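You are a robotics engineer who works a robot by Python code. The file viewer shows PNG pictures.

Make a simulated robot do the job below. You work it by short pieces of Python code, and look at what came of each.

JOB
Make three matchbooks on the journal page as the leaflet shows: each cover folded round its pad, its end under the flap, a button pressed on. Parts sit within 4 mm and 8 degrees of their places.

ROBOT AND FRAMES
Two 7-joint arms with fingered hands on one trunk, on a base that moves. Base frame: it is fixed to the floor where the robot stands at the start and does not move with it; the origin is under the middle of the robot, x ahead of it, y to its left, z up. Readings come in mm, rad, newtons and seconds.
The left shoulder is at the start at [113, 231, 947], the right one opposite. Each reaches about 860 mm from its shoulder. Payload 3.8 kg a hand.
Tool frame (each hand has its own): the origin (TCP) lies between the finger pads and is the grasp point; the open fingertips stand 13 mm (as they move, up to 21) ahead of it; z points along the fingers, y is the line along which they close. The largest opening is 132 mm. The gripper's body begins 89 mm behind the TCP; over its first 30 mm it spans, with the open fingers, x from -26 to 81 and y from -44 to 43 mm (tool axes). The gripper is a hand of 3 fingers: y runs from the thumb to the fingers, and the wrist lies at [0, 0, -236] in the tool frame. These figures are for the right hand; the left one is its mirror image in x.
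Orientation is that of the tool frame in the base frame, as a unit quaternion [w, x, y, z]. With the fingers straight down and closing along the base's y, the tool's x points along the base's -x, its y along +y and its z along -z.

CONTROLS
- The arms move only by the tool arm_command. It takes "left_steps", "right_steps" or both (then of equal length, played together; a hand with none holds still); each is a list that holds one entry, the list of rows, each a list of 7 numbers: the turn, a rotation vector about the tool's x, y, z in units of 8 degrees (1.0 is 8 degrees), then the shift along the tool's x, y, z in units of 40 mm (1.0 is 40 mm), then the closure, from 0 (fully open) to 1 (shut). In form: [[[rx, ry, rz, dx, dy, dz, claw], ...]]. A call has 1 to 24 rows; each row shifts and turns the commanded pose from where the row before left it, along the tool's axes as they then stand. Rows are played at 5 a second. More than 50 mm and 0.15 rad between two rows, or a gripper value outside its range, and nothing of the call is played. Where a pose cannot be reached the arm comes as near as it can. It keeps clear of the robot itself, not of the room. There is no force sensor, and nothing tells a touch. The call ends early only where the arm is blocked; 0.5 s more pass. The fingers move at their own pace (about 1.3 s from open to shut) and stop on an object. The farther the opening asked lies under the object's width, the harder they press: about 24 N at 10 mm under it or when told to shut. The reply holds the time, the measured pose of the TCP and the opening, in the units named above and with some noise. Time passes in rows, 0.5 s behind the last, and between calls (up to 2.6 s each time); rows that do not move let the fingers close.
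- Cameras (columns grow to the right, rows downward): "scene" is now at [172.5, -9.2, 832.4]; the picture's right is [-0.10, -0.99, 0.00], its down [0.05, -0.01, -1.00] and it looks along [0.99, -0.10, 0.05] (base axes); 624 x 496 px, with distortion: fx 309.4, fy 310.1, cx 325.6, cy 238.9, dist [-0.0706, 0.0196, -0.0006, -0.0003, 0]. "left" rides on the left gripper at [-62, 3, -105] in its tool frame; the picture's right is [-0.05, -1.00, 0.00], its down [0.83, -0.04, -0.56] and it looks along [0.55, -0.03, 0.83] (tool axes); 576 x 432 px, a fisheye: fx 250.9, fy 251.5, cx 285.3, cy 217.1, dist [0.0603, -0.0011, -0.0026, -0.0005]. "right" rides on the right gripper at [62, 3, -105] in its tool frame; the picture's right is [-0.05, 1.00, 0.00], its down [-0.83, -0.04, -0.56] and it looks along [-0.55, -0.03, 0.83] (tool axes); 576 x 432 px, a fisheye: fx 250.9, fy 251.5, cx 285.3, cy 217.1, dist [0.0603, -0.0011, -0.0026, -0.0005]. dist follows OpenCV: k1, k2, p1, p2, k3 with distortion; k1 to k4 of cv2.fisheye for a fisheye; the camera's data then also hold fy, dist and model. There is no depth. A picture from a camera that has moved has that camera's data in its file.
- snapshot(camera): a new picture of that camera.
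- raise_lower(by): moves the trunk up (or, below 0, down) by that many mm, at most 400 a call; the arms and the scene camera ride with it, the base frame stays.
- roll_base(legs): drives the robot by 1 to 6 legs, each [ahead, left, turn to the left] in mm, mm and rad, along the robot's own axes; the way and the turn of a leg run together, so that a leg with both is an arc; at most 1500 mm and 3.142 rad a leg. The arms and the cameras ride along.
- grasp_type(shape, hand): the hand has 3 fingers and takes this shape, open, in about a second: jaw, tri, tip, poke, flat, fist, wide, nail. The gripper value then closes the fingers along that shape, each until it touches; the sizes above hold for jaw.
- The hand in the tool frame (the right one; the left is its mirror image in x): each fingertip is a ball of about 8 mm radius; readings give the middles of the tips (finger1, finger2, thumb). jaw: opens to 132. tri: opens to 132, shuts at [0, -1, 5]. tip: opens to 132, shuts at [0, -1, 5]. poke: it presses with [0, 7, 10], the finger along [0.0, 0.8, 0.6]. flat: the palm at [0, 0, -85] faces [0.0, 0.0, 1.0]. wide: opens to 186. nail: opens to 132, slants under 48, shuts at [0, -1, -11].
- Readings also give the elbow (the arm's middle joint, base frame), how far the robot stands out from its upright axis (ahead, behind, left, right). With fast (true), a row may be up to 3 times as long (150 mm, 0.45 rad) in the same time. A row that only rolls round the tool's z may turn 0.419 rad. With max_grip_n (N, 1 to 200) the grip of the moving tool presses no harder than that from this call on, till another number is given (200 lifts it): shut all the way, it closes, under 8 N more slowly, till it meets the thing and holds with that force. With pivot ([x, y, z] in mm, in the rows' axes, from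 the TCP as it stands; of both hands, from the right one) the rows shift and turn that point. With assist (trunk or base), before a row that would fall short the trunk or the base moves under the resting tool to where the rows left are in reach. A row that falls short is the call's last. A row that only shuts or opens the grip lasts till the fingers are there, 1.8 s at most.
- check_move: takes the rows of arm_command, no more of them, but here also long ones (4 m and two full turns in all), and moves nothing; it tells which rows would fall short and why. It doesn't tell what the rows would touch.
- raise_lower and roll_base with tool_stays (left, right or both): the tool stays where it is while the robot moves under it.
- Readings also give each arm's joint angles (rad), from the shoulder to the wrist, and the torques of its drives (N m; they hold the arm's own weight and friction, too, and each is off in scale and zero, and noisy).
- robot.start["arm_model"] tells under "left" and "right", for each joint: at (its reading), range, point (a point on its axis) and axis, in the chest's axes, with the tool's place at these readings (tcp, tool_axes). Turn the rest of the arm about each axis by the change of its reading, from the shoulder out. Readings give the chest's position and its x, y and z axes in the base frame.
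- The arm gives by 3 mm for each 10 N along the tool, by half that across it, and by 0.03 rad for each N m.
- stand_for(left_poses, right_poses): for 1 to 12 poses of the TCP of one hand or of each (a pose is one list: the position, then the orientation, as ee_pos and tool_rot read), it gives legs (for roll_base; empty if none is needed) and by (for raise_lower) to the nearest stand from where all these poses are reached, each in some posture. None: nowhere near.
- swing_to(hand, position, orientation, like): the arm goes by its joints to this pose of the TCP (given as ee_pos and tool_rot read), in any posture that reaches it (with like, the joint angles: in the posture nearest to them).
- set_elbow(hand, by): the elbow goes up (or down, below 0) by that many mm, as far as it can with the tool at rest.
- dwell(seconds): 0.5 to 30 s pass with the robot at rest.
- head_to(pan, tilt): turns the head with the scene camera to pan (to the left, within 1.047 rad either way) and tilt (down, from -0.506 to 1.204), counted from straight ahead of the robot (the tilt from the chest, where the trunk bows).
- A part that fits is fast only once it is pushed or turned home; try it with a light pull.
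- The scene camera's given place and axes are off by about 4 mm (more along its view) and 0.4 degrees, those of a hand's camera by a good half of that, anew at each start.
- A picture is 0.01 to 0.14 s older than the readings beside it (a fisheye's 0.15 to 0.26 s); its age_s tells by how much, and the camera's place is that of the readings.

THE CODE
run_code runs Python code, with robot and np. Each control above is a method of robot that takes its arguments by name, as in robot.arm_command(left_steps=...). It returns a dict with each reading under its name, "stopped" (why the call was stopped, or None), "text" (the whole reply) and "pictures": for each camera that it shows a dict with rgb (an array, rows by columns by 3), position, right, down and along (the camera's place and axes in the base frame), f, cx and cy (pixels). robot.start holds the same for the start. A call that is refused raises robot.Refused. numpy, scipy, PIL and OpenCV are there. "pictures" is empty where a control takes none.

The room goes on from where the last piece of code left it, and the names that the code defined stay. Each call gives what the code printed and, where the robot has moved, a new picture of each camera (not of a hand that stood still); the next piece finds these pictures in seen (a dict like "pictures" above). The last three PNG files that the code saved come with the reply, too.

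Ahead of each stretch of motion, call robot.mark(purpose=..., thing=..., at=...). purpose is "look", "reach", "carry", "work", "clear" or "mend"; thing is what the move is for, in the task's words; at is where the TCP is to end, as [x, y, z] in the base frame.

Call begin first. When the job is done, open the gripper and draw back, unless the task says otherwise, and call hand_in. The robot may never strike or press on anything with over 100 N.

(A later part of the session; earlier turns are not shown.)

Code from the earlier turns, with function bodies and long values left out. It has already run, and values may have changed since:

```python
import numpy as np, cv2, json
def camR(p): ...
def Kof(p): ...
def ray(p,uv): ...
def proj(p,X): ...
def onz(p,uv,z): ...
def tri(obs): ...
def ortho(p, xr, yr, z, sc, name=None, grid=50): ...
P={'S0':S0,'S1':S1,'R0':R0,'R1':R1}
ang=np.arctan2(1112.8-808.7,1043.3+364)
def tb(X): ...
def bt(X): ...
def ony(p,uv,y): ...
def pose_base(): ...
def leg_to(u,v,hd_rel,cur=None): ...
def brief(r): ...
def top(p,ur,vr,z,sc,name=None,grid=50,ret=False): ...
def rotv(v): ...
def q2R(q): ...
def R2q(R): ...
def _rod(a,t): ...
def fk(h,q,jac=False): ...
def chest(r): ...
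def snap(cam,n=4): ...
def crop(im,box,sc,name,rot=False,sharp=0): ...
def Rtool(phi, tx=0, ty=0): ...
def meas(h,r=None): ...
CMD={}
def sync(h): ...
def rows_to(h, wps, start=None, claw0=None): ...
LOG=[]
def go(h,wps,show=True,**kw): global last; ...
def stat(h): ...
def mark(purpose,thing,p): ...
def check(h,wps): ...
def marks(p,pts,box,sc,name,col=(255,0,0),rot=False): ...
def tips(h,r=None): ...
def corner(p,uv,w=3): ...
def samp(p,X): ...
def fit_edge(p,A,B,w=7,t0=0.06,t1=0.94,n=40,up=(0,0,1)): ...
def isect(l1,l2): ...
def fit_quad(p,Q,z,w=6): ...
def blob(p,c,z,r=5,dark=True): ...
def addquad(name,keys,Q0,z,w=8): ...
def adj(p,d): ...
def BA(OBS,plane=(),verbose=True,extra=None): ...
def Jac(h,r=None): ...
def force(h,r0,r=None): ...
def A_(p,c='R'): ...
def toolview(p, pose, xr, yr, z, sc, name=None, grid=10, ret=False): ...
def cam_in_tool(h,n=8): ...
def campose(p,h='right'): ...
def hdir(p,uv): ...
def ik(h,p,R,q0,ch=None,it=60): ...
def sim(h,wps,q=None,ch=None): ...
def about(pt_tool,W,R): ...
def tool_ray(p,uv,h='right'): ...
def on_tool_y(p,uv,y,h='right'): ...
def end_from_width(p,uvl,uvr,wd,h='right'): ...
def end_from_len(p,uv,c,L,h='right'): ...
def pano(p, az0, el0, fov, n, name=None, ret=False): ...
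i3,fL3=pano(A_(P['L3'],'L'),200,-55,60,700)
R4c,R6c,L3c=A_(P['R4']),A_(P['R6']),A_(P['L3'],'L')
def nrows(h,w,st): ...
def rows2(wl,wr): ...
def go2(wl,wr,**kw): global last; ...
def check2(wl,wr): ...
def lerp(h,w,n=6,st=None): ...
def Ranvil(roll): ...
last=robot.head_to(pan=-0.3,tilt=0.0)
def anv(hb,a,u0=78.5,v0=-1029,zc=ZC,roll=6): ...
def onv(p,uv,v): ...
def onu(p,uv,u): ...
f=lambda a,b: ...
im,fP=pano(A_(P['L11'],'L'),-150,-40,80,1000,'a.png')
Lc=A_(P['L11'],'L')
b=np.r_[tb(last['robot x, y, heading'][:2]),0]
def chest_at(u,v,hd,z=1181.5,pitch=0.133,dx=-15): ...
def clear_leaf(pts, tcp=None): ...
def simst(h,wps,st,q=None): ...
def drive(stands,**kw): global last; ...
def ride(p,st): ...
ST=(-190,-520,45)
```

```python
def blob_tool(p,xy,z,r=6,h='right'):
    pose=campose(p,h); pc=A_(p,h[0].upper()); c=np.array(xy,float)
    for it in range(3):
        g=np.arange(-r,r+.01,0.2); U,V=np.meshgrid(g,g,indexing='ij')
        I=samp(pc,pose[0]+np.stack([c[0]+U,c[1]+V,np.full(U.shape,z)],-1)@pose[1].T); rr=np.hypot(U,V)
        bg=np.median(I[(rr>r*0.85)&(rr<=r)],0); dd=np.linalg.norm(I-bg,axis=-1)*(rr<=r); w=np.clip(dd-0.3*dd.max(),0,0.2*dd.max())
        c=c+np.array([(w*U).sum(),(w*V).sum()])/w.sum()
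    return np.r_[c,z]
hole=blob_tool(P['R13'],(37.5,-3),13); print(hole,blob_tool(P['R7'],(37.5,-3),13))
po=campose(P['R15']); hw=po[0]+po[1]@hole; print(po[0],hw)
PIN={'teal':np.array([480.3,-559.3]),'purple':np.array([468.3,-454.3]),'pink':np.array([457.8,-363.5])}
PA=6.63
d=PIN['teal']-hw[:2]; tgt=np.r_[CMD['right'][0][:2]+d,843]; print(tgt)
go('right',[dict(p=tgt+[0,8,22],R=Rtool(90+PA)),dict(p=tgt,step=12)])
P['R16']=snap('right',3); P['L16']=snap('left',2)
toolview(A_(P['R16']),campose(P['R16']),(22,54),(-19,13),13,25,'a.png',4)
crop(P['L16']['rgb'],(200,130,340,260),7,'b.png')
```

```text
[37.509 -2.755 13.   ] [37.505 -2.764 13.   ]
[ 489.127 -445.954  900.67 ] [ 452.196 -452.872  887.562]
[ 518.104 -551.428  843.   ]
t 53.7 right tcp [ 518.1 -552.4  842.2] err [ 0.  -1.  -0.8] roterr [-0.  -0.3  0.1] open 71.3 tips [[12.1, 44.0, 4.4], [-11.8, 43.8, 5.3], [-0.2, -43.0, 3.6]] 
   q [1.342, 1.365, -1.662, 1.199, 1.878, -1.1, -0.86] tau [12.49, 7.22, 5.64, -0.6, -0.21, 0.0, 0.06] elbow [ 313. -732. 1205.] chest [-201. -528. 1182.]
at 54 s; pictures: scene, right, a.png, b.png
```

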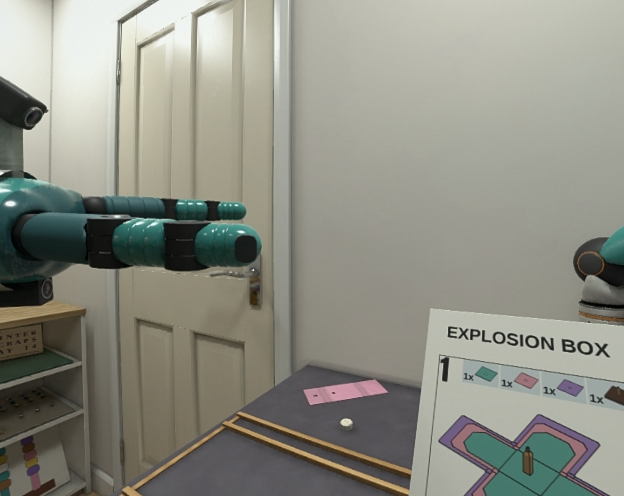

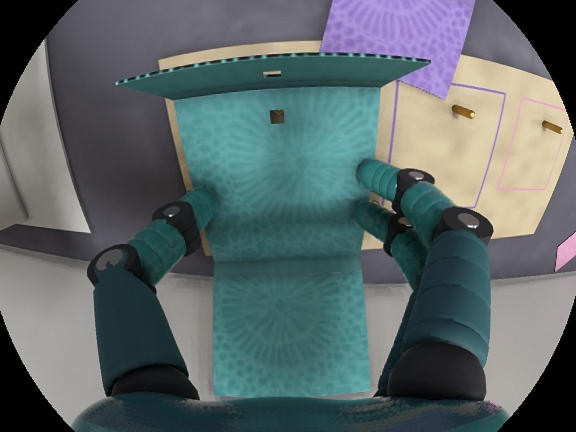

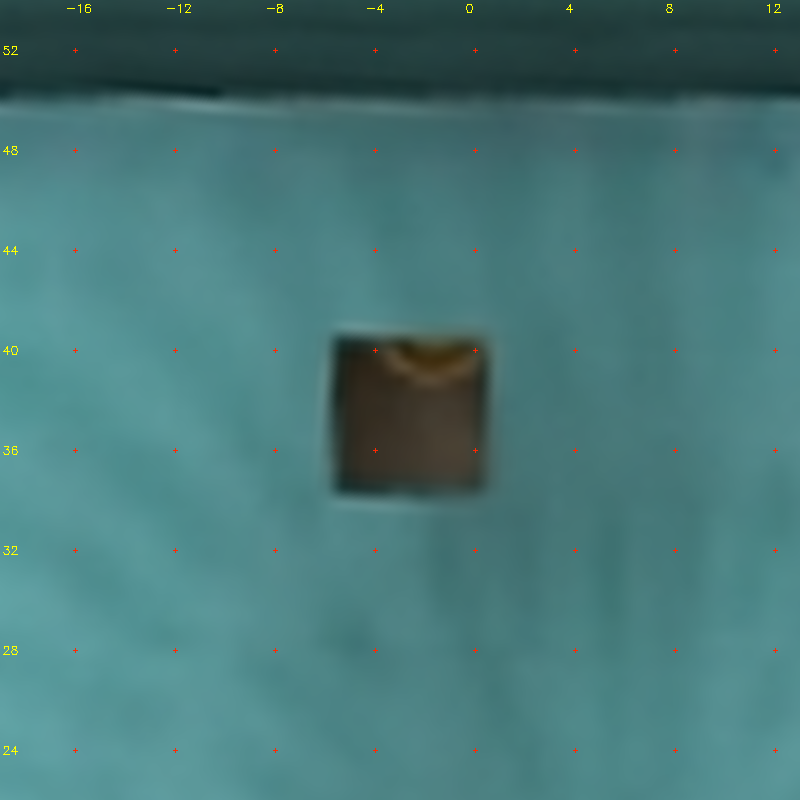

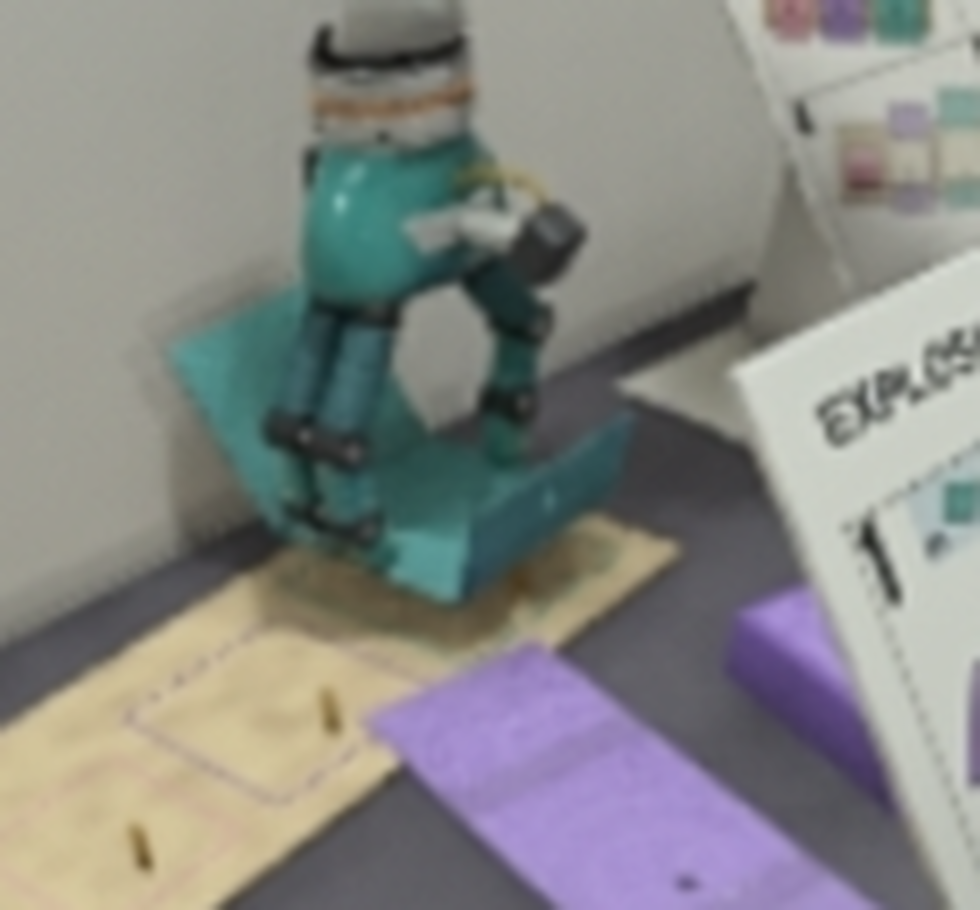

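```python
def nudge(h,dt,z=None,**kw):
    p,R=CMD[h]; p=p+R@np.array([dt[0],dt[1],0.]); 
    if z is not None: p=np.r_[p[:2],z]
    return dict(p=p,**kw)
free=last
go('right',[nudge('right',(1.8,0.6),836,n=2)])
P['R17']=snap('right',3); print(force('right',free))
toolview(A_(P['R17']),campose(P['R17']),(22,54),(-19,13),13,25,'a.png',4)
```

```text
t 54.5 right tcp [ 517.5 -553.5  836.7] err [ 1.2 -2.4  0.7] roterr [-0.  -0.3  0.1] open 71.3 tips [[12.1, 44.0, 4.4], [-11.8, 43.8, 5.3], [-0.2, -43.0, 3.6]] 
   q [1.332, 1.358, -1.66, 1.196, 1.874, -1.087, -0.859] tau [12.07, 6.91, 5.64, 0.02, -0.16, 0.07, 0.12] elbow [ 315. -732. 1203.] chest [-201. -528. 1182.]
[ 0.212 -0.553  1.163]
at 55 s; pictures: scene, right, a.png
```

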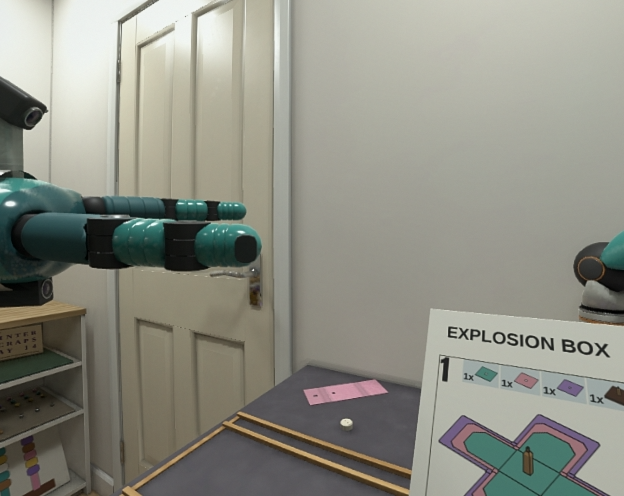

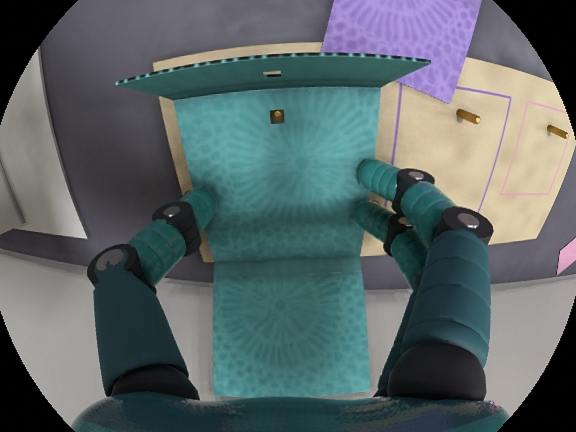

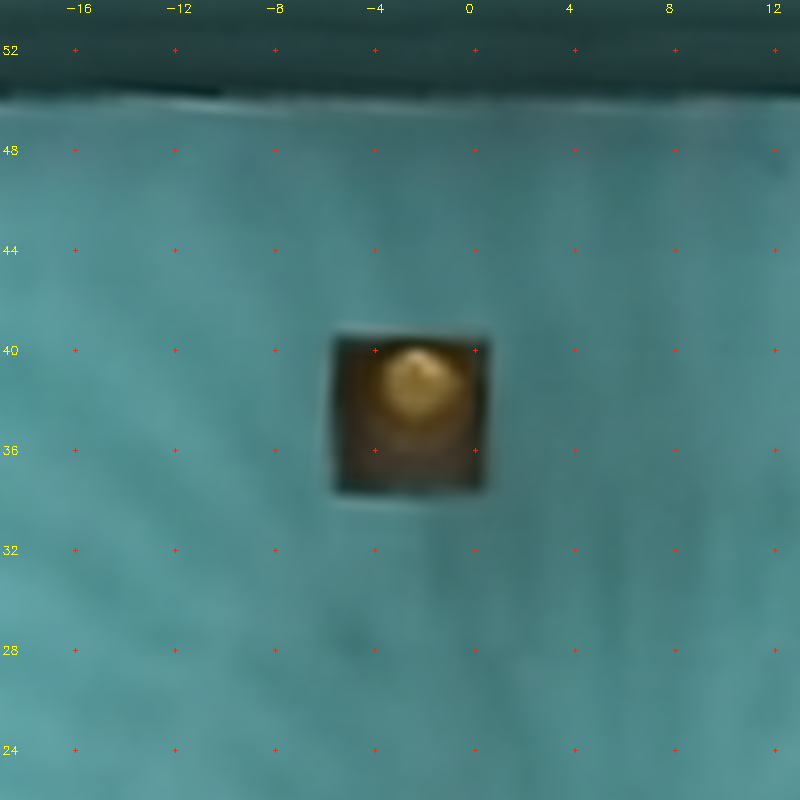

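```python
free=last
go('right',[nudge('right',(0.6,0.3),832),dict(p=np.r_[(CMD['right'][0]+CMD['right'][1]@[.6,.3,0])[:2],817],step=5)])
P['R18']=snap('right',3); print(force('right',free))
top(A_(P['R18']),(430,630),(-660,-400),803.5,5,'a.png',20)
```

```text
t 55.6 right tcp [ 516.8 -552.   818.8] err [ 1.2 -1.2  1.8] roterr [ 0.1 -0.3  0.2] open 71.3 tips [[12.1, 44.0, 4.4], [-11.8, 43.8, 5.3], [-0.2, -43.0, 3.6]] 
   q [1.297, 1.33, -1.655, 1.173, 1.874, -1.058, -0.864] tau [11.27, 6.91, 5.43, -0.14, -0.07, 0.08, 0.07] elbow [ 316. -726. 1192.] chest [-201. -529. 1182.]
[ 0.021 -0.011  0.943]
at 56 s; pictures: scene, right, a.png
```

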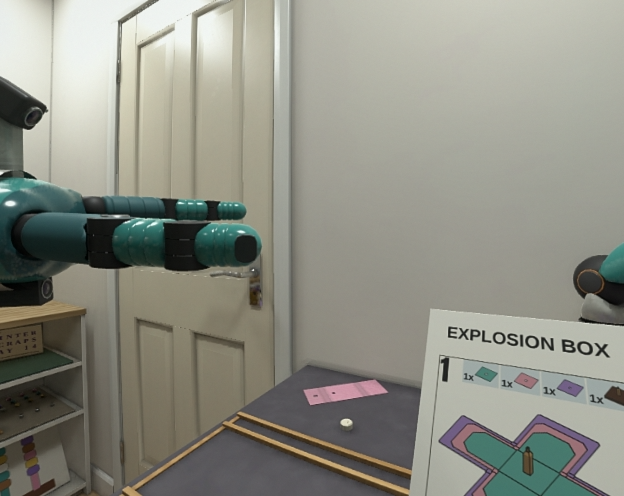

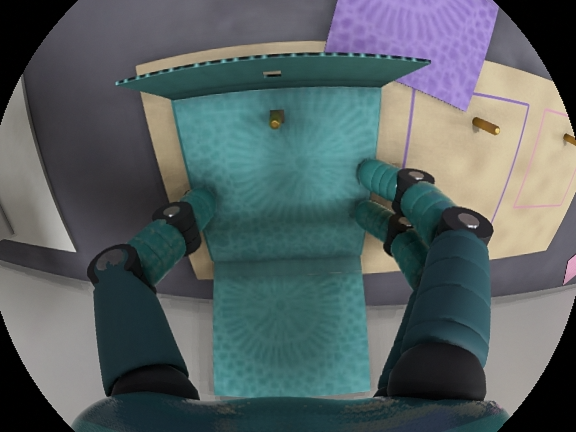

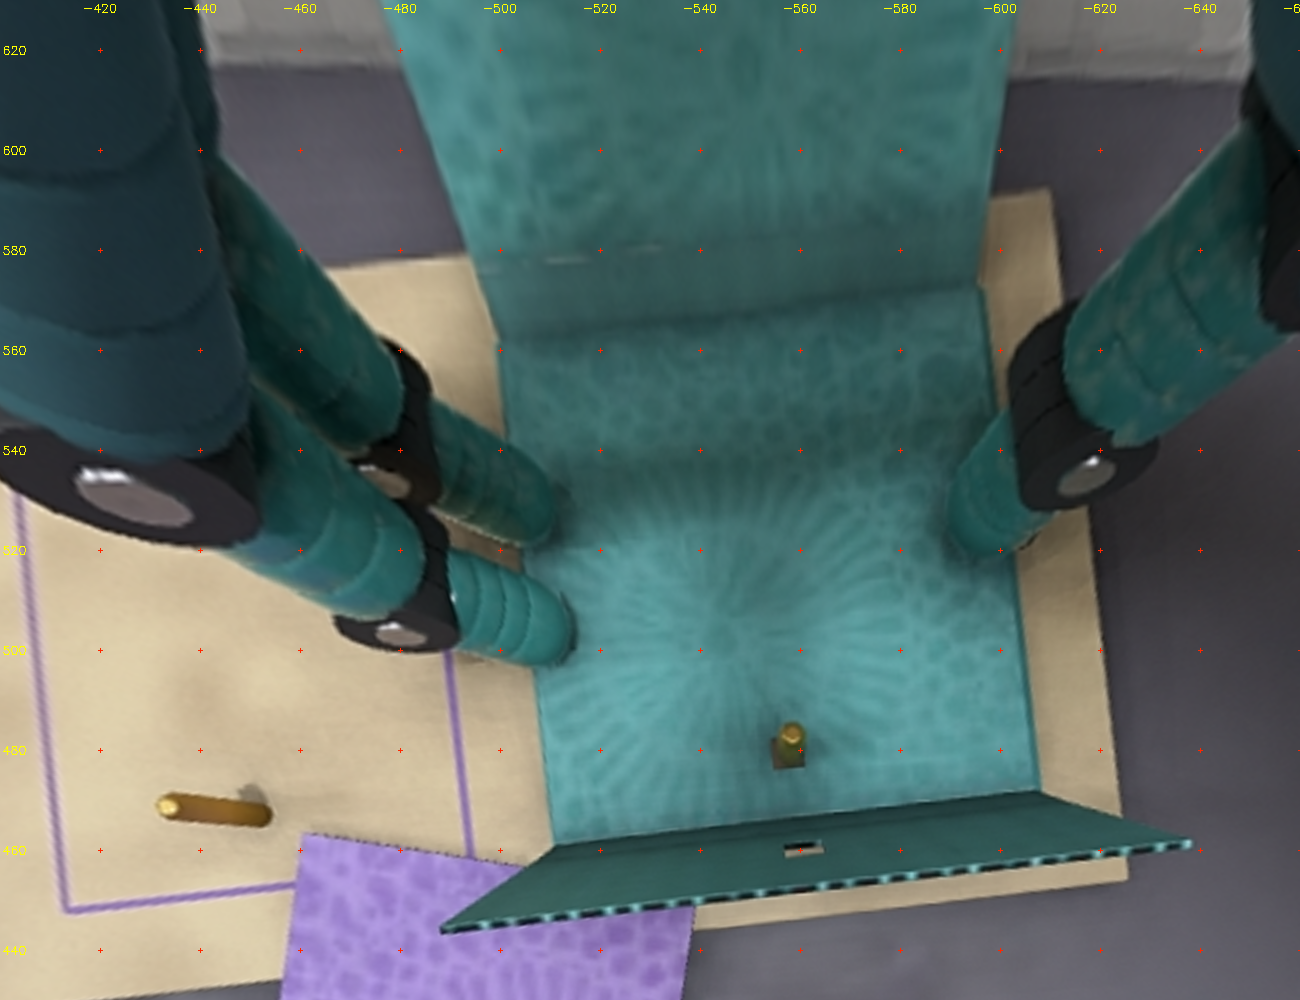

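```python
p0=CMD['right'][0]
mark('clear','teal cover',[p0[0],p0[1],885])
go('right',[dict(p=np.r_[p0[:2],815.5]),dict(c=1-88/132,n=3),dict(p=np.r_[p0[:2],830]),dict(p=[p0[0]-4,p0[1],885],n=2)],show=False)
P['R19']=snap('right',2)
mark('reach','purple cover',[347,-481,816])
go('right',[dict(p=[420,-515,900],R=Rtool(89)),dict(p=[350,-481,885],R=Rtool(82),c=1-72/132)])
P['R20']=snap('right',3)
top(A_(P['R20']),(230,630),(-680,-330),801,3,'a.png',20)
top(A_(P['R19']),(400,630),(-680,-330),803.5,4,'b.png',20)
```

```text
t 60.2 right tcp [ 351.  -480.8  885.3] err [1.  0.2 0.3] roterr [ 0.1 -0.2 -0.3] open 74.7 tips [[11.9, 44.8, 5.3], [-11.4, 44.1, 5.2], [-0.2, -47.0, 3.9]] 
   q [1.529, 1.47, -1.696, 1.911, 1.635, -1.121, 0.086] tau [10.73, 4.12, 6.65, 0.72, -0.12, 0.01, 0.05] elbow [ 305. -748. 1250.] chest [-202. -528. 1182.]
at 60 s; pictures: scene, right, a.png, b.png
```

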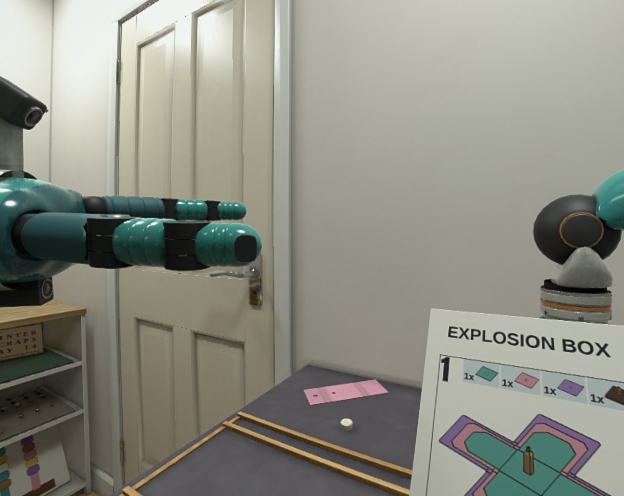

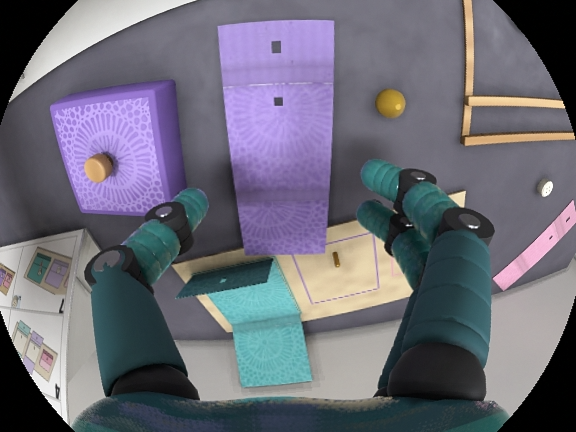

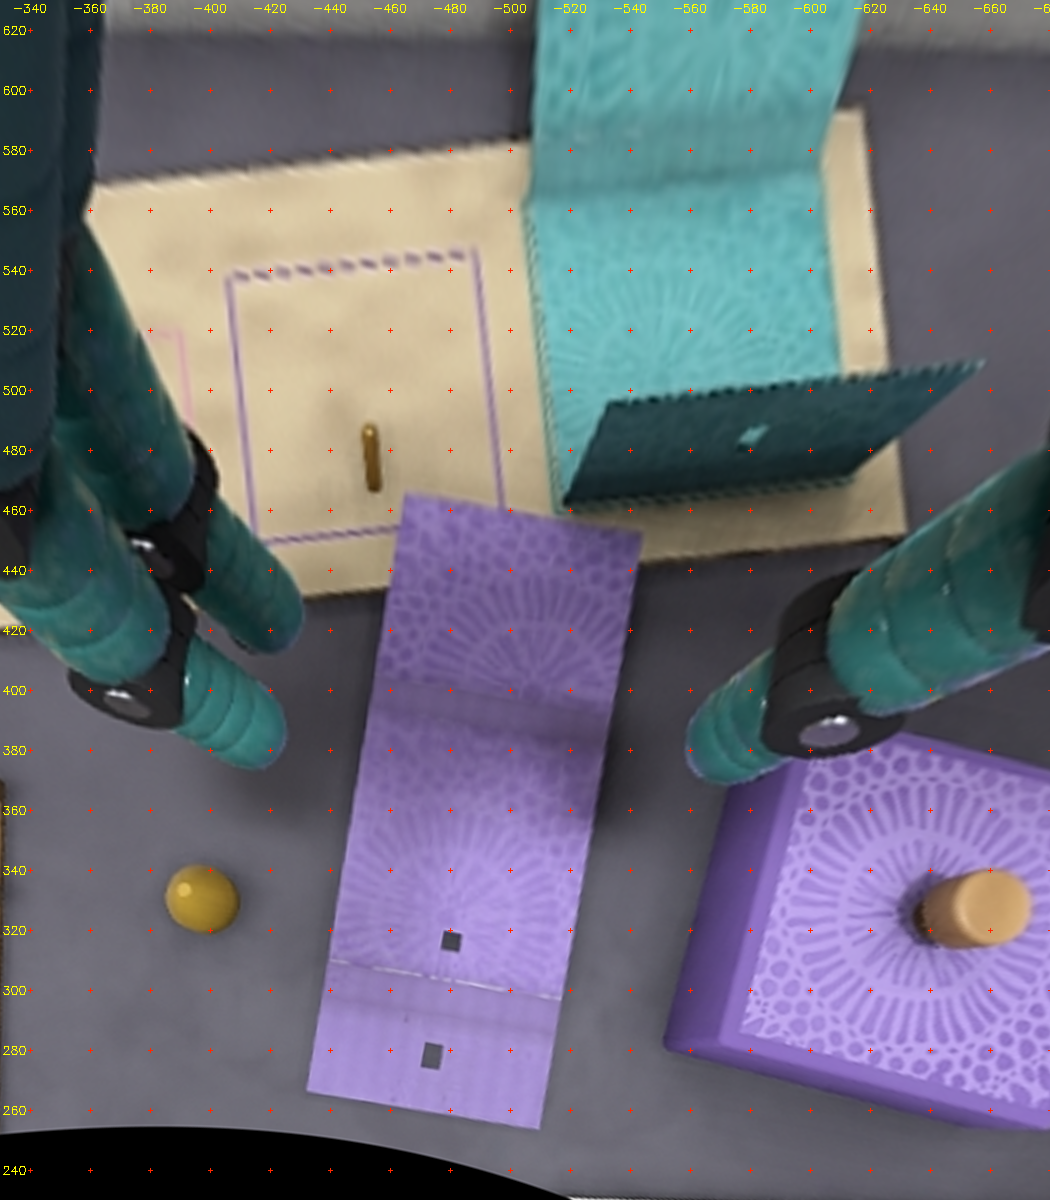

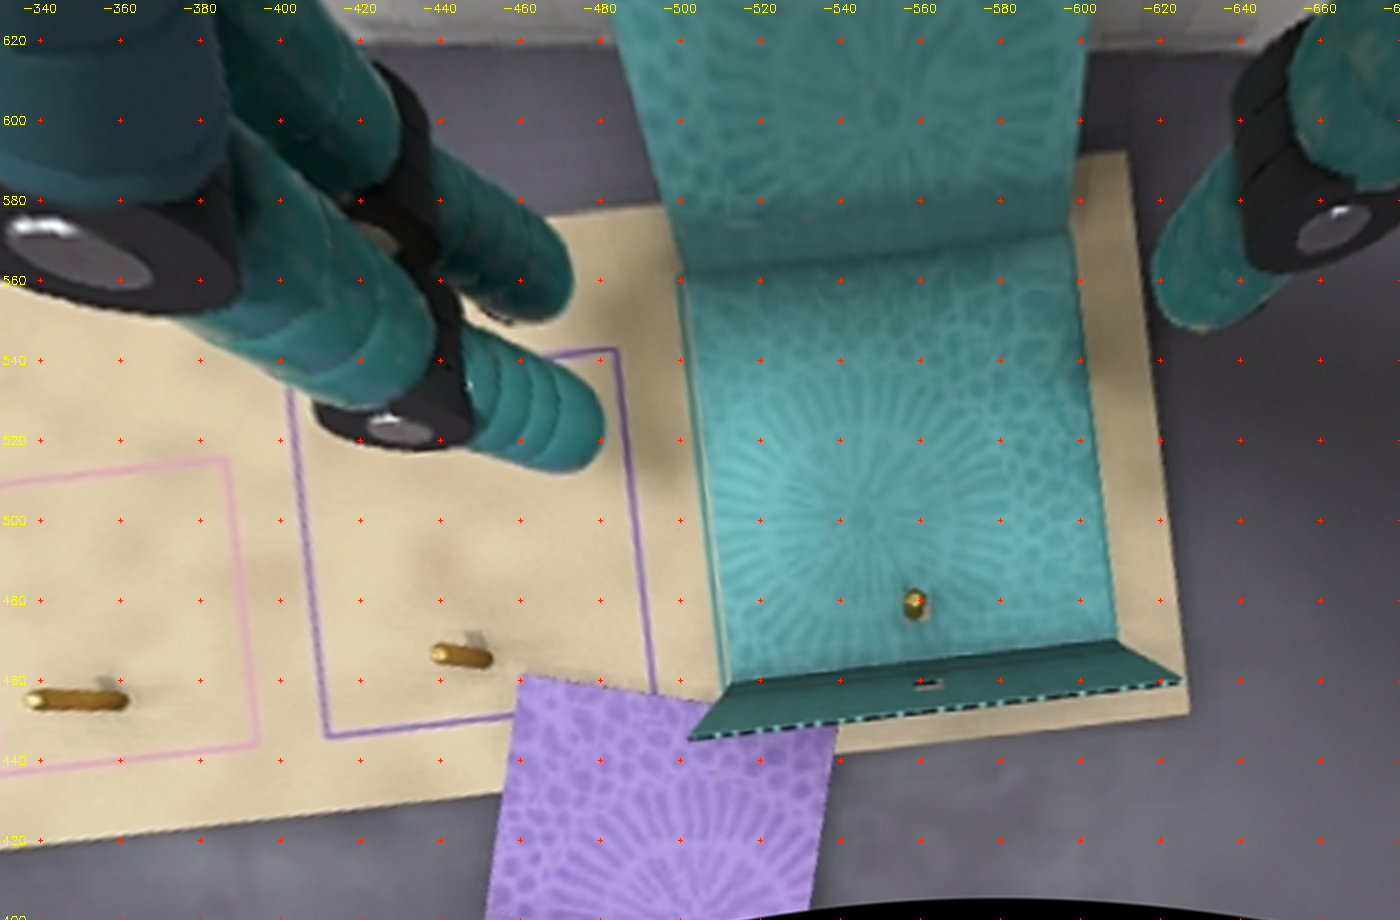

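```python
pp=np.array([345.3-0.7,-482.5])
go('right',[dict(p=np.r_[pp,835],R=Rtool(80.5),c=1-66/132,n=2),dict(p=np.r_[pp,817],step=9)])
free=last
z=812.5
for i in range(4):
    go('right',[dict(p=np.r_[pp,z])]); F=force('right',free); print('F',F.round(1))
    if F[2]>3: break
    z-=2.5
P['R21']=snap('right',2)
toolview(A_(P['R21']),campose(P['R21']),(-60,95),(-70,70),11,6,'a.png')
```

```text
t 61.4 right tcp [ 345.5 -481.9  816.8] err [ 0.9  0.6 -0.2] roterr [-0.1  0.  -0.1] open 66.5 tips [[11.6, 41.3, 1.8], [-11.2, 41.0, 1.9], [-0.2, -42.2, -0.2]] 
   q [1.431, 1.377, -1.768, 1.857, 1.543, -0.979, 0.155] tau [10.98, 5.23, 5.98, 1.5, -0.25, 0.06, 0.09] elbow [ 314. -730. 1218.] chest [-202. -528. 1182.]
t 61.9 right tcp [ 344.4 -482.8  812.6] err [-0.2 -0.3  0.1] roterr [ 0.  -0.  -0.1] open 66.4 tips [[11.6, 41.3, 1.8], [-11.9, 41.3, 1.2], [-0.2, -42.2, -0.2]] 
   q [1.424, 1.37, -1.77, 1.852, 1.538, -0.972, 0.155] tau [11.71, 5.26, 5.94, 1.39, -0.25, 0.01, 0.15] elbow [ 314. -726. 1219.] chest [-202. -528. 1182.]
F [-0.1  0.2 -0.8]
t 62.4 right tcp [ 345.6 -483.5  809.5] err [ 1.  -1.  -0.5] roterr [ 0.  -0.  -0.1] open 66.4 tips [[11.6, 41.3, 1.8], [-11.9, 41.3, 1.2], [-0.2, -42.2, -0.2]] 
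   q [1.421, 1.367, -1.77, 1.848, 1.534, -0.969, 0.157] tau [10.86, 4.49, 5.81, 0.96, -0.22, 0.09, 0.1] elbow [ 312. -727. 1217.] chest [-202. -528. 1182.]
F [-0.3 -0.2  1.1]
t 63.1 right tcp [ 344.9 -482.1  810.8] err [0.3 0.4 3.3] roterr [ 0.1  0.1 -0.1] open 66.0 tips [[11.8, 40.8, 0.9], [-11.6, 40.2, 1.4], [-0.2, -42.2, -0.2]] 
   q [1.417, 1.365, -1.768, 1.847, 1.532, -0.963, 0.157] tau [9.72, 4.25, 4.54, 1.58, -0.15, 0.0, 0.12] elbow [ 313. -726. 1215.] chest [-202. -528. 1182.]
F [0.4 0.2 4.4]
at 63 s; pictures: scene, right, a.png
```

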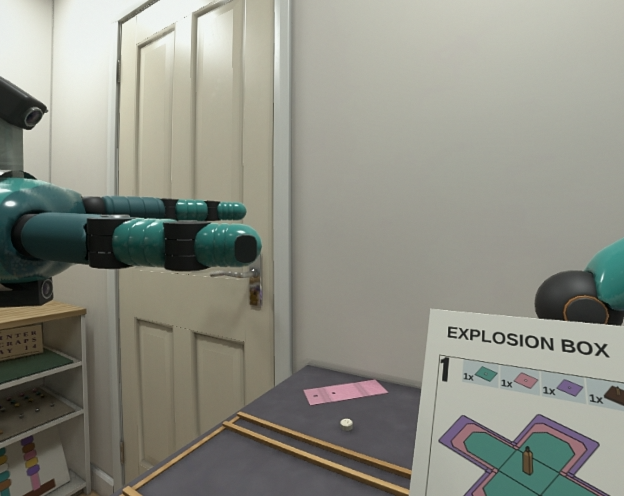

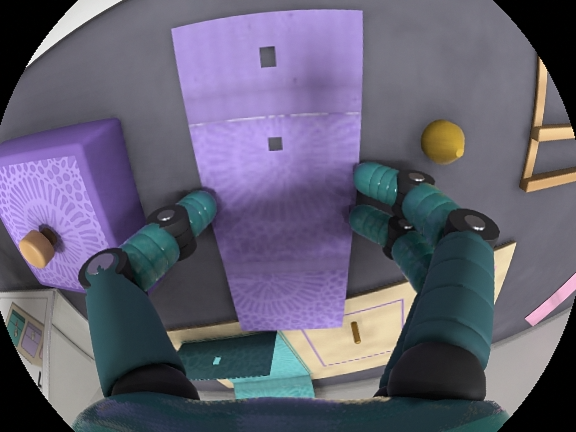

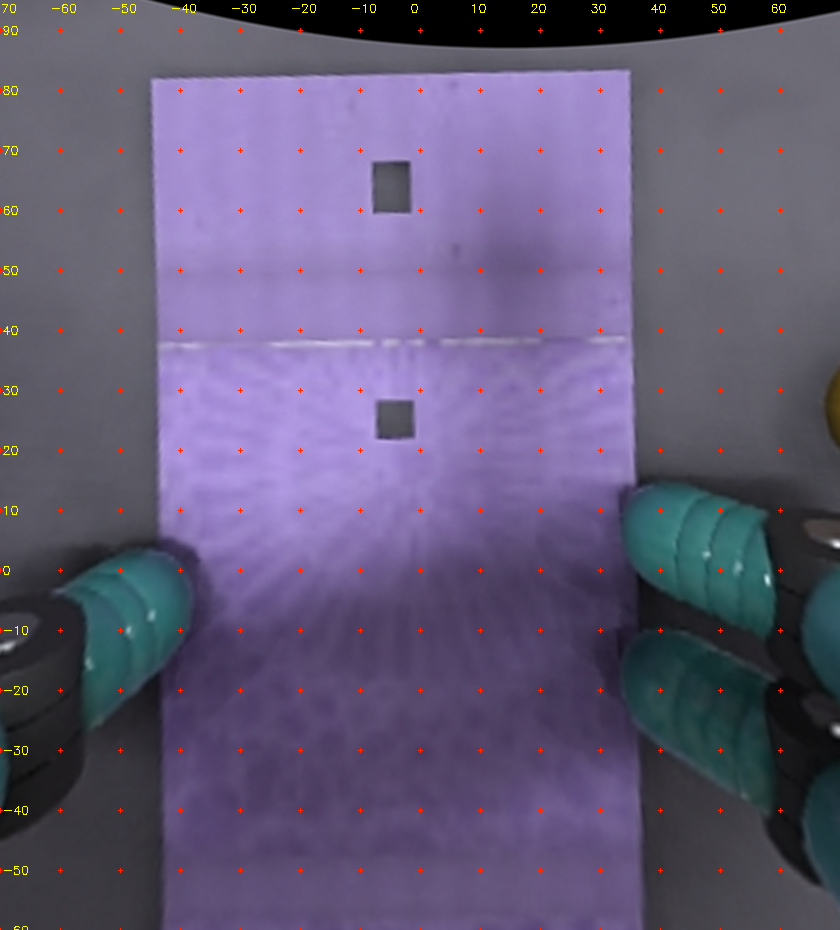

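```python
mark('work','purple cover',np.r_[pp,806])
go('right',[dict(p=np.r_[pp,805.5],c=1-60/132,n=2),dict(p=np.r_[pp,803],c=1-46/132,n=3),dict(n=2)]); print(force('right',free))
P['R22']=snap('right',2)
if last['right_opening']>52:
    mark('carry','purple cover',[pp[0]-18,pp[1]+8,835])
    go('right',[dict(p=np.r_[pp,810],n=2),dict(p=[pp[0]-8,pp[1]+2,818],n=2),dict(p=[pp[0]-18,pp[1]+8,835],n=2)])
    P['R23']=snap('right',2)
```

```text
t 65.0 right tcp [ 344.7 -484.   803. ] err [ 0.1 -1.5  0. ] roterr [ 0.   0.1 -0.2] open 47.3 tips [[12.3, 29.5, -10.9], [-12.1, 29.4, -10.9], [0.2, -29.8, -9.9]] 
   q [1.405, 1.358, -1.772, 1.84, 1.524, -0.955, 0.161] tau [12.09, 4.88, 5.85, 0.99, -0.18, -0.1, 0.1] elbow [ 314. -727. 1212.] chest [-202. -528. 1182.]
[-0.122  0.598 -1.212]
at 65 s; pictures: scene, right
```

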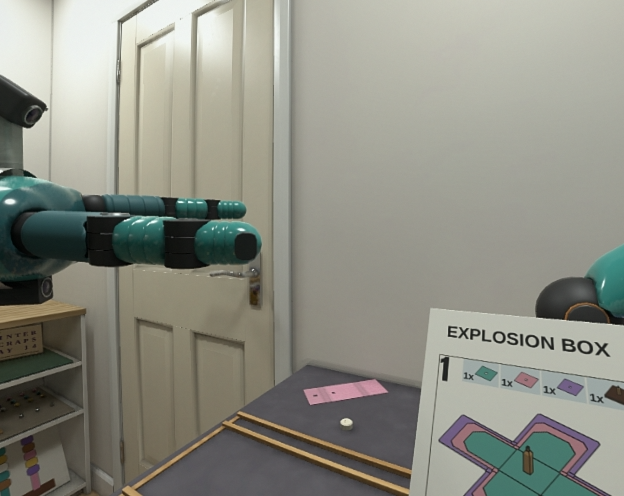

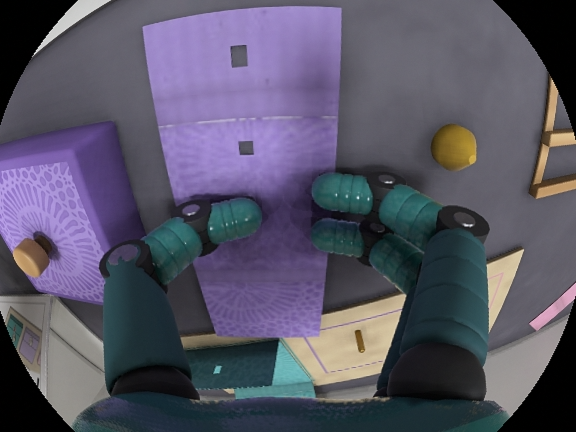

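```python
mark('mend','purple cover',[pp[0],pp[1]-12,824])
go('right',[dict(p=np.r_[pp,815],n=1),dict(p=[pp[0]-3,pp[1]-12,824],c=1-64/132,n=3),dict(n=1)])
P['R23']=snap('right',3)
top(A_(P['R23']),(240,520),(-620,-380),801.5,4,'a.png',20)
toolview(A_(P['R23']),campose(P['R23']),(-60,95),(-70,70),22.5,6,'b.png')
```

```text
t 66.4 right tcp [ 342.3 -494.5  824.1] err [ 0.7 -0.   0.1] roterr [ 0.   0.1 -0.2] open 64.0 tips [[12.3, 40.5, -0.3], [-11.4, 40.0, 0.5], [0.2, -40.4, -1.2]] 
   q [1.429, 1.424, -1.758, 1.902, 1.536, -0.988, 0.154] tau [11.2, 4.41, 6.05, 1.05, -0.14, -0.06, 0.07] elbow [ 311. -738. 1225.] chest [-202. -528. 1182.]
at 66 s; pictures: scene, right, a.png, b.png
```

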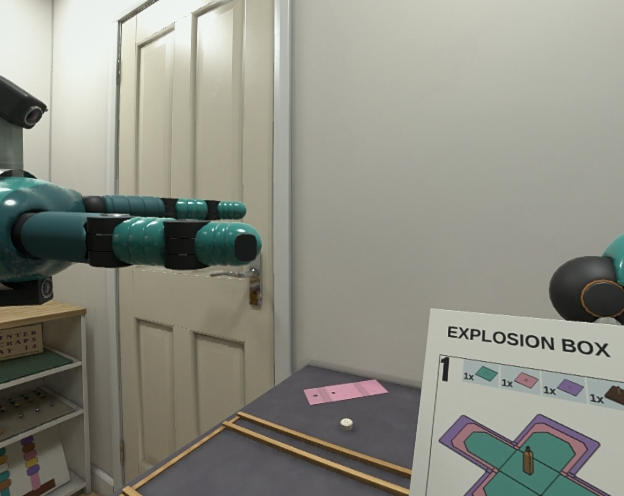

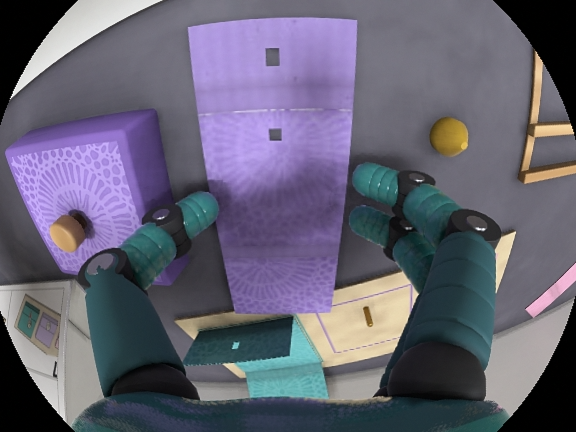

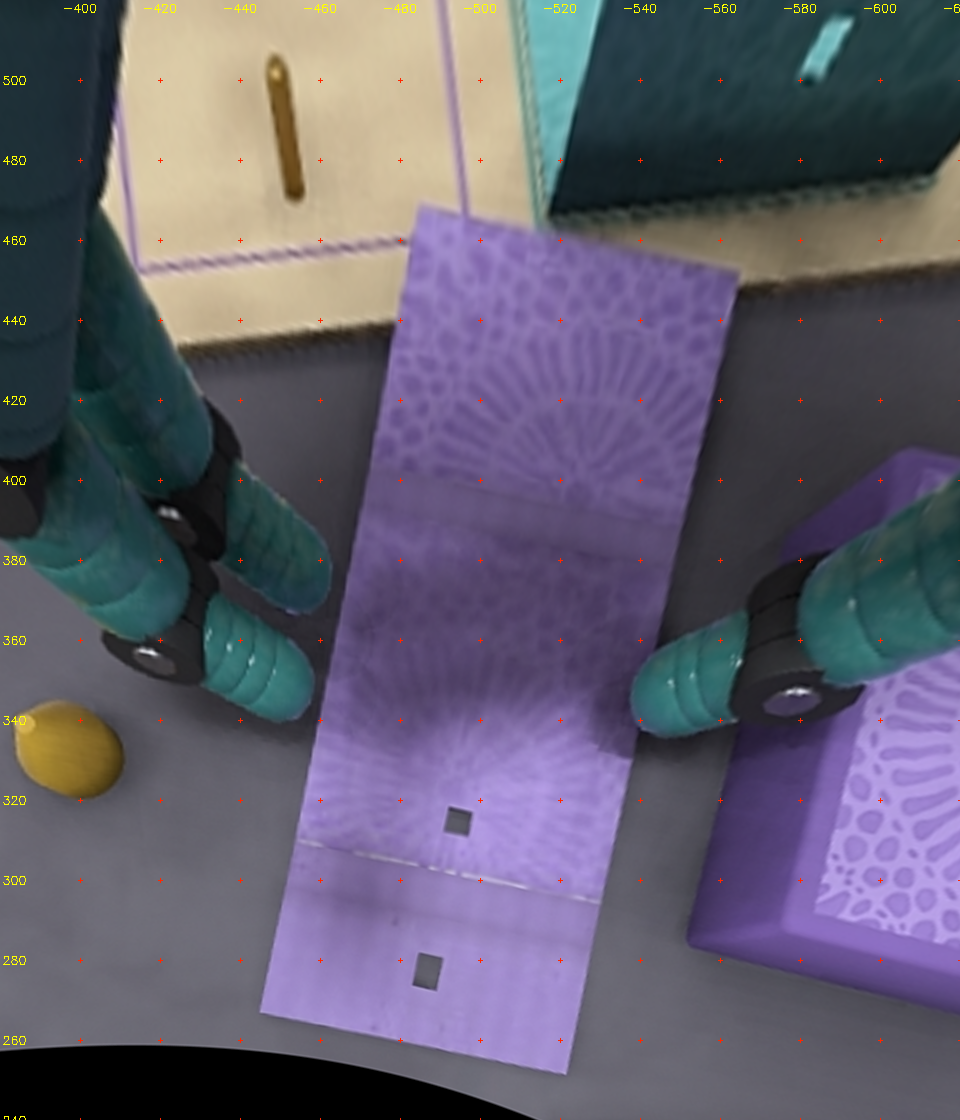

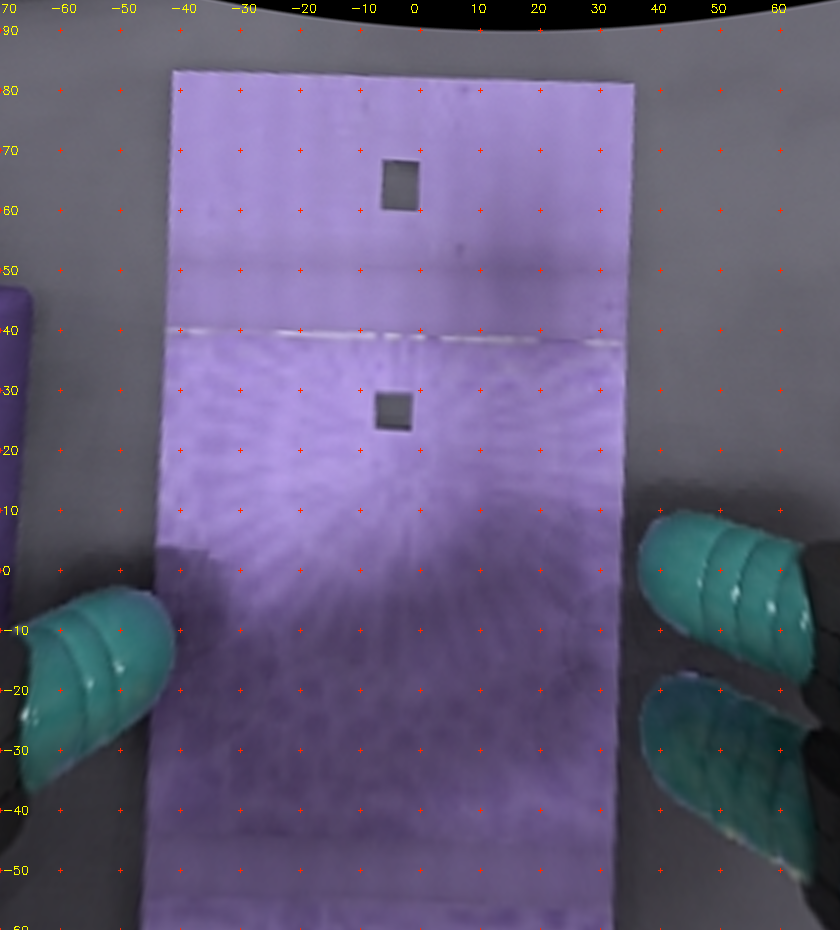

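```python
pp=(CMD['right'][0]+CMD['right'][1]@[-3,-2.0,0])[:2]; Rg=Rtool(78.8,tx=-1.0)
mark('mend','purple cover',np.r_[pp,806])
go('right',[dict(p=np.r_[pp,815],R=Rg,n=2)]); free=last
go('right',[dict(p=np.r_[pp,803.5],n=3)]); print(force('right',free))
P['R24']=snap('right',2)
toolview(A_(P['R24']),campose(P['R24']),(-60,50),(-80,70),7.5,7,'a.png')
```

```text
t 67.3 right tcp [ 346.2 -497.2  814.4] err [ 2.  -0.3 -0.6] roterr [-0.1  0.  -0.1] open 64.9 tips [[12.3, 40.5, -0.3], [-11.4, 40.0, 0.5], [0.2, -40.4, -1.2]] 
   q [1.403, 1.426, -1.761, 1.895, 1.515, -0.951, 0.178] tau [10.59, 5.01, 5.71, 1.02, -0.11, -0.04, 0.14] elbow [ 308. -743. 1224.] chest [-202. -528. 1182.]
t 68.3 right tcp [ 345.1 -497.   809.8] err [ 0.9 -0.   6.3] roterr [-0.4 -0.  -0.2] open 64.2 tips [[12.3, 40.5, -0.3], [-11.4, 40.0, 0.5], [-0.3, -41.4, -2.3]] 
   q [1.391, 1.408, -1.761, 1.878, 1.508, -0.948, 0.182] tau [7.08, 3.3, 3.2, 2.13, -0.06, 0.46, 0.13] elbow [ 310. -739. 1215.] chest [-202. -530. 1183.]
[ 0.816 -2.038 11.651]
at 68 s; pictures: scene, right, a.png
```

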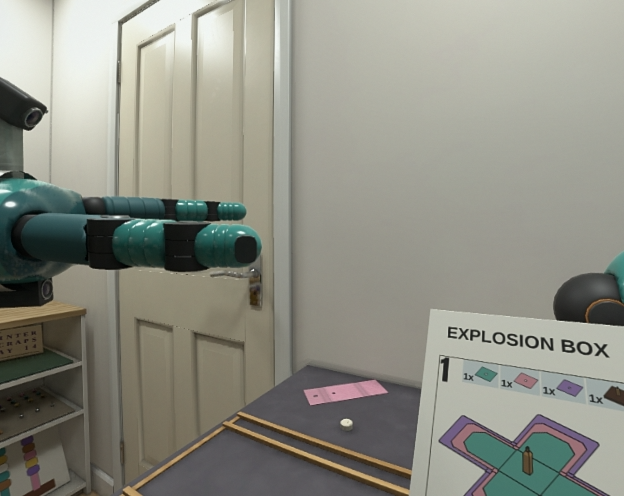

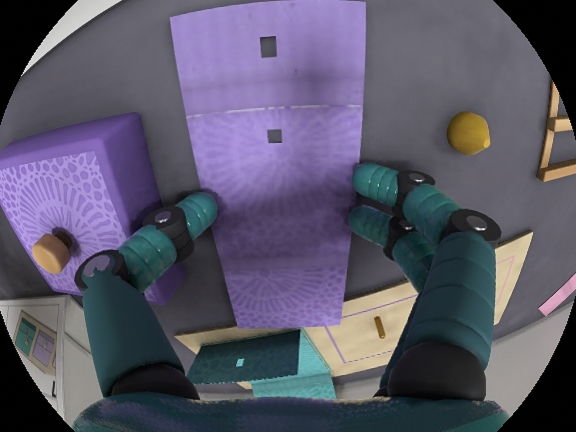

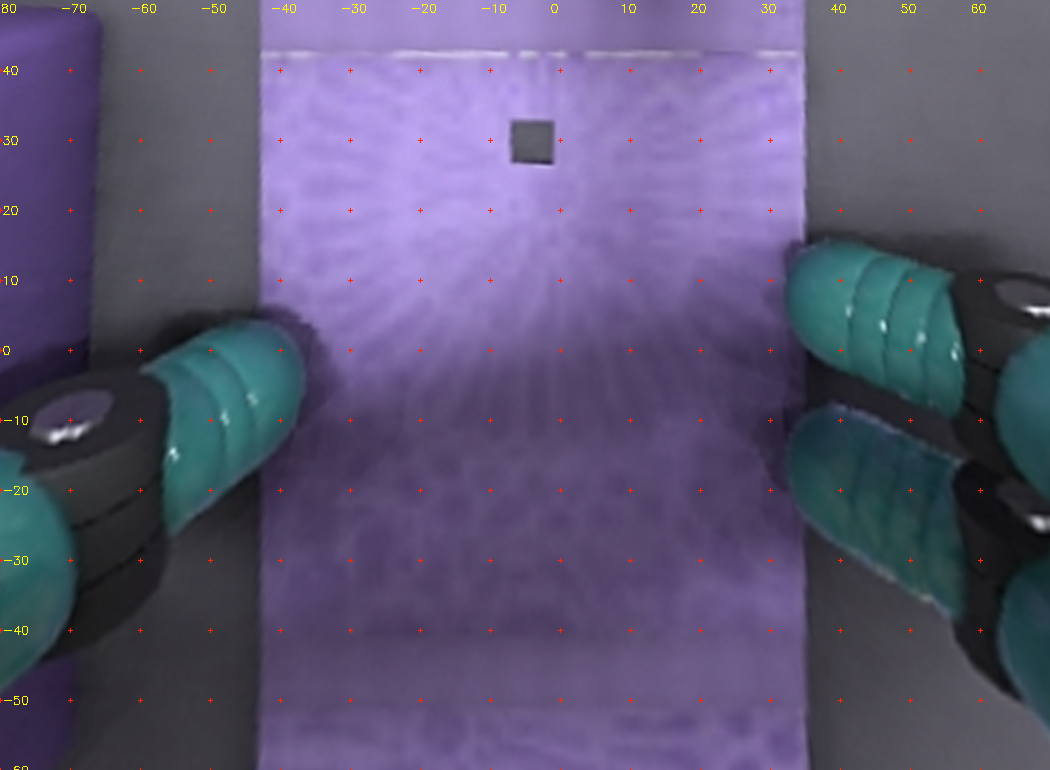

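```python
go('right',[dict(p=np.r_[pp,801.5],n=1),dict(c=1-57/132,p=np.r_[pp,800.5],n=3),dict(n=2)]); print(force('right',free))
P['R25']=snap('right',2)
toolview(A_(P['R25']),campose(P['R25']),(-60,50),(-80,70),5.5,7,'a.png')
```

```text
t 70.2 right tcp [ 346.8 -492.9  806. ] err [2.6 4.1 5.5] roterr [ 0.3 -0.2 -0.1] open 59.3 tips [[12.2, 31.4, -3.2], [-11.7, 31.0, -2.7], [0.5, -26.2, -7.1]] 
   q [1.384, 1.403, -1.759, 1.873, 1.503, -0.932, 0.182] tau [6.71, 5.35, 2.53, 1.66, -0.14, -0.63, 0.13] elbow [ 310. -741. 1215.] chest [-203. -529. 1181.]
[0.483 2.497 7.538]
at 70 s; pictures: scene, right, a.png
```

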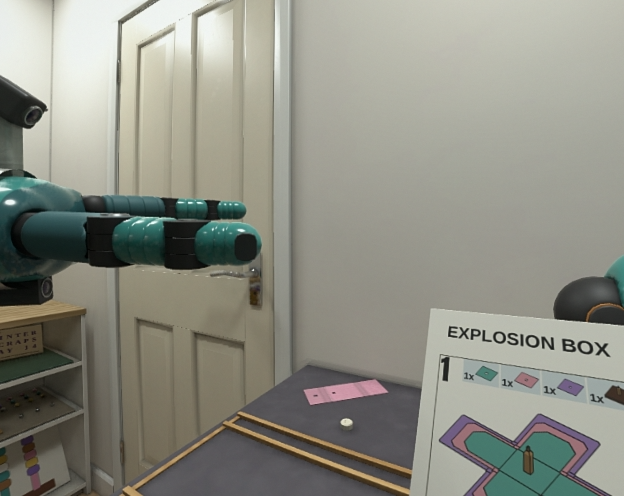

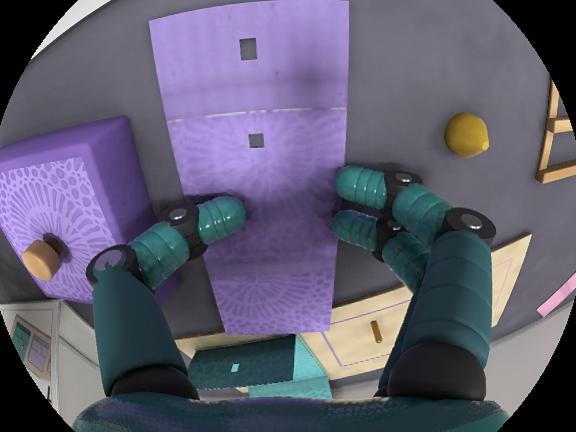

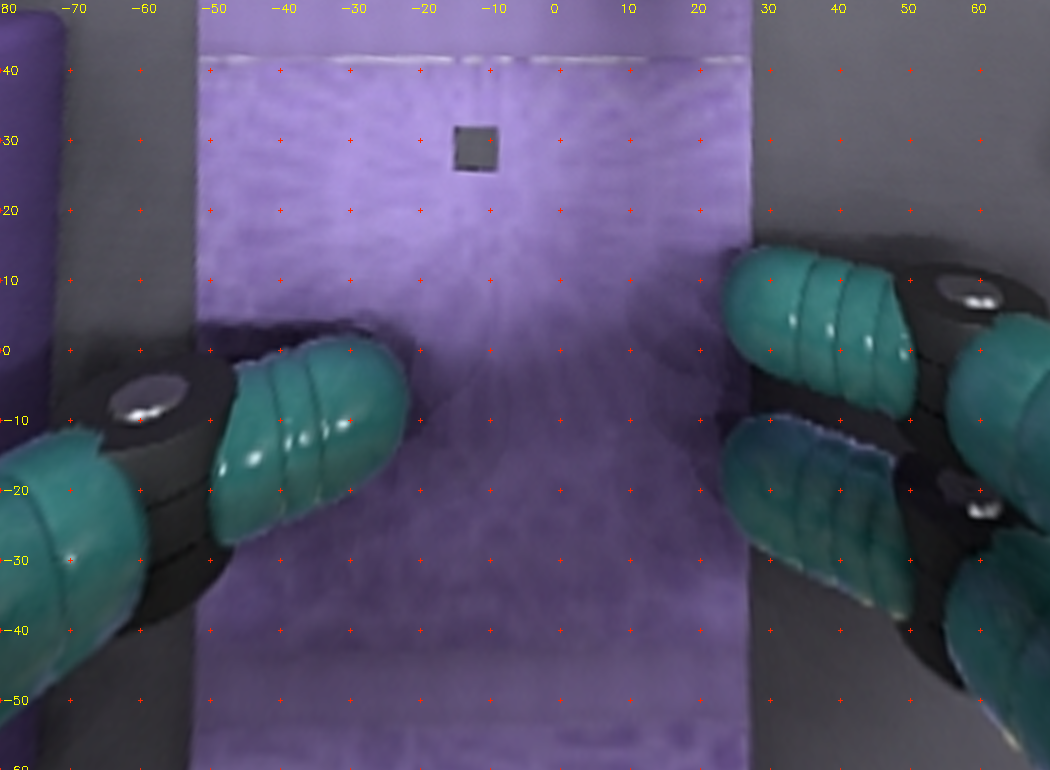

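```python
def g(im,ga=0.65): return (255*(im/255.)**ga).astype(np.uint8)
crop(g(P['S11']['rgb']),(290,130,490,245),8,'a.png')
crop(g(P['S11']['rgb']),(130,230,270,360),9,'b.png')
crop(g(P['L11']['rgb']),(240,50,330,125),14,'c.png')
```

```text
at 70 s; pictures: a.png, b.png, c.png
```

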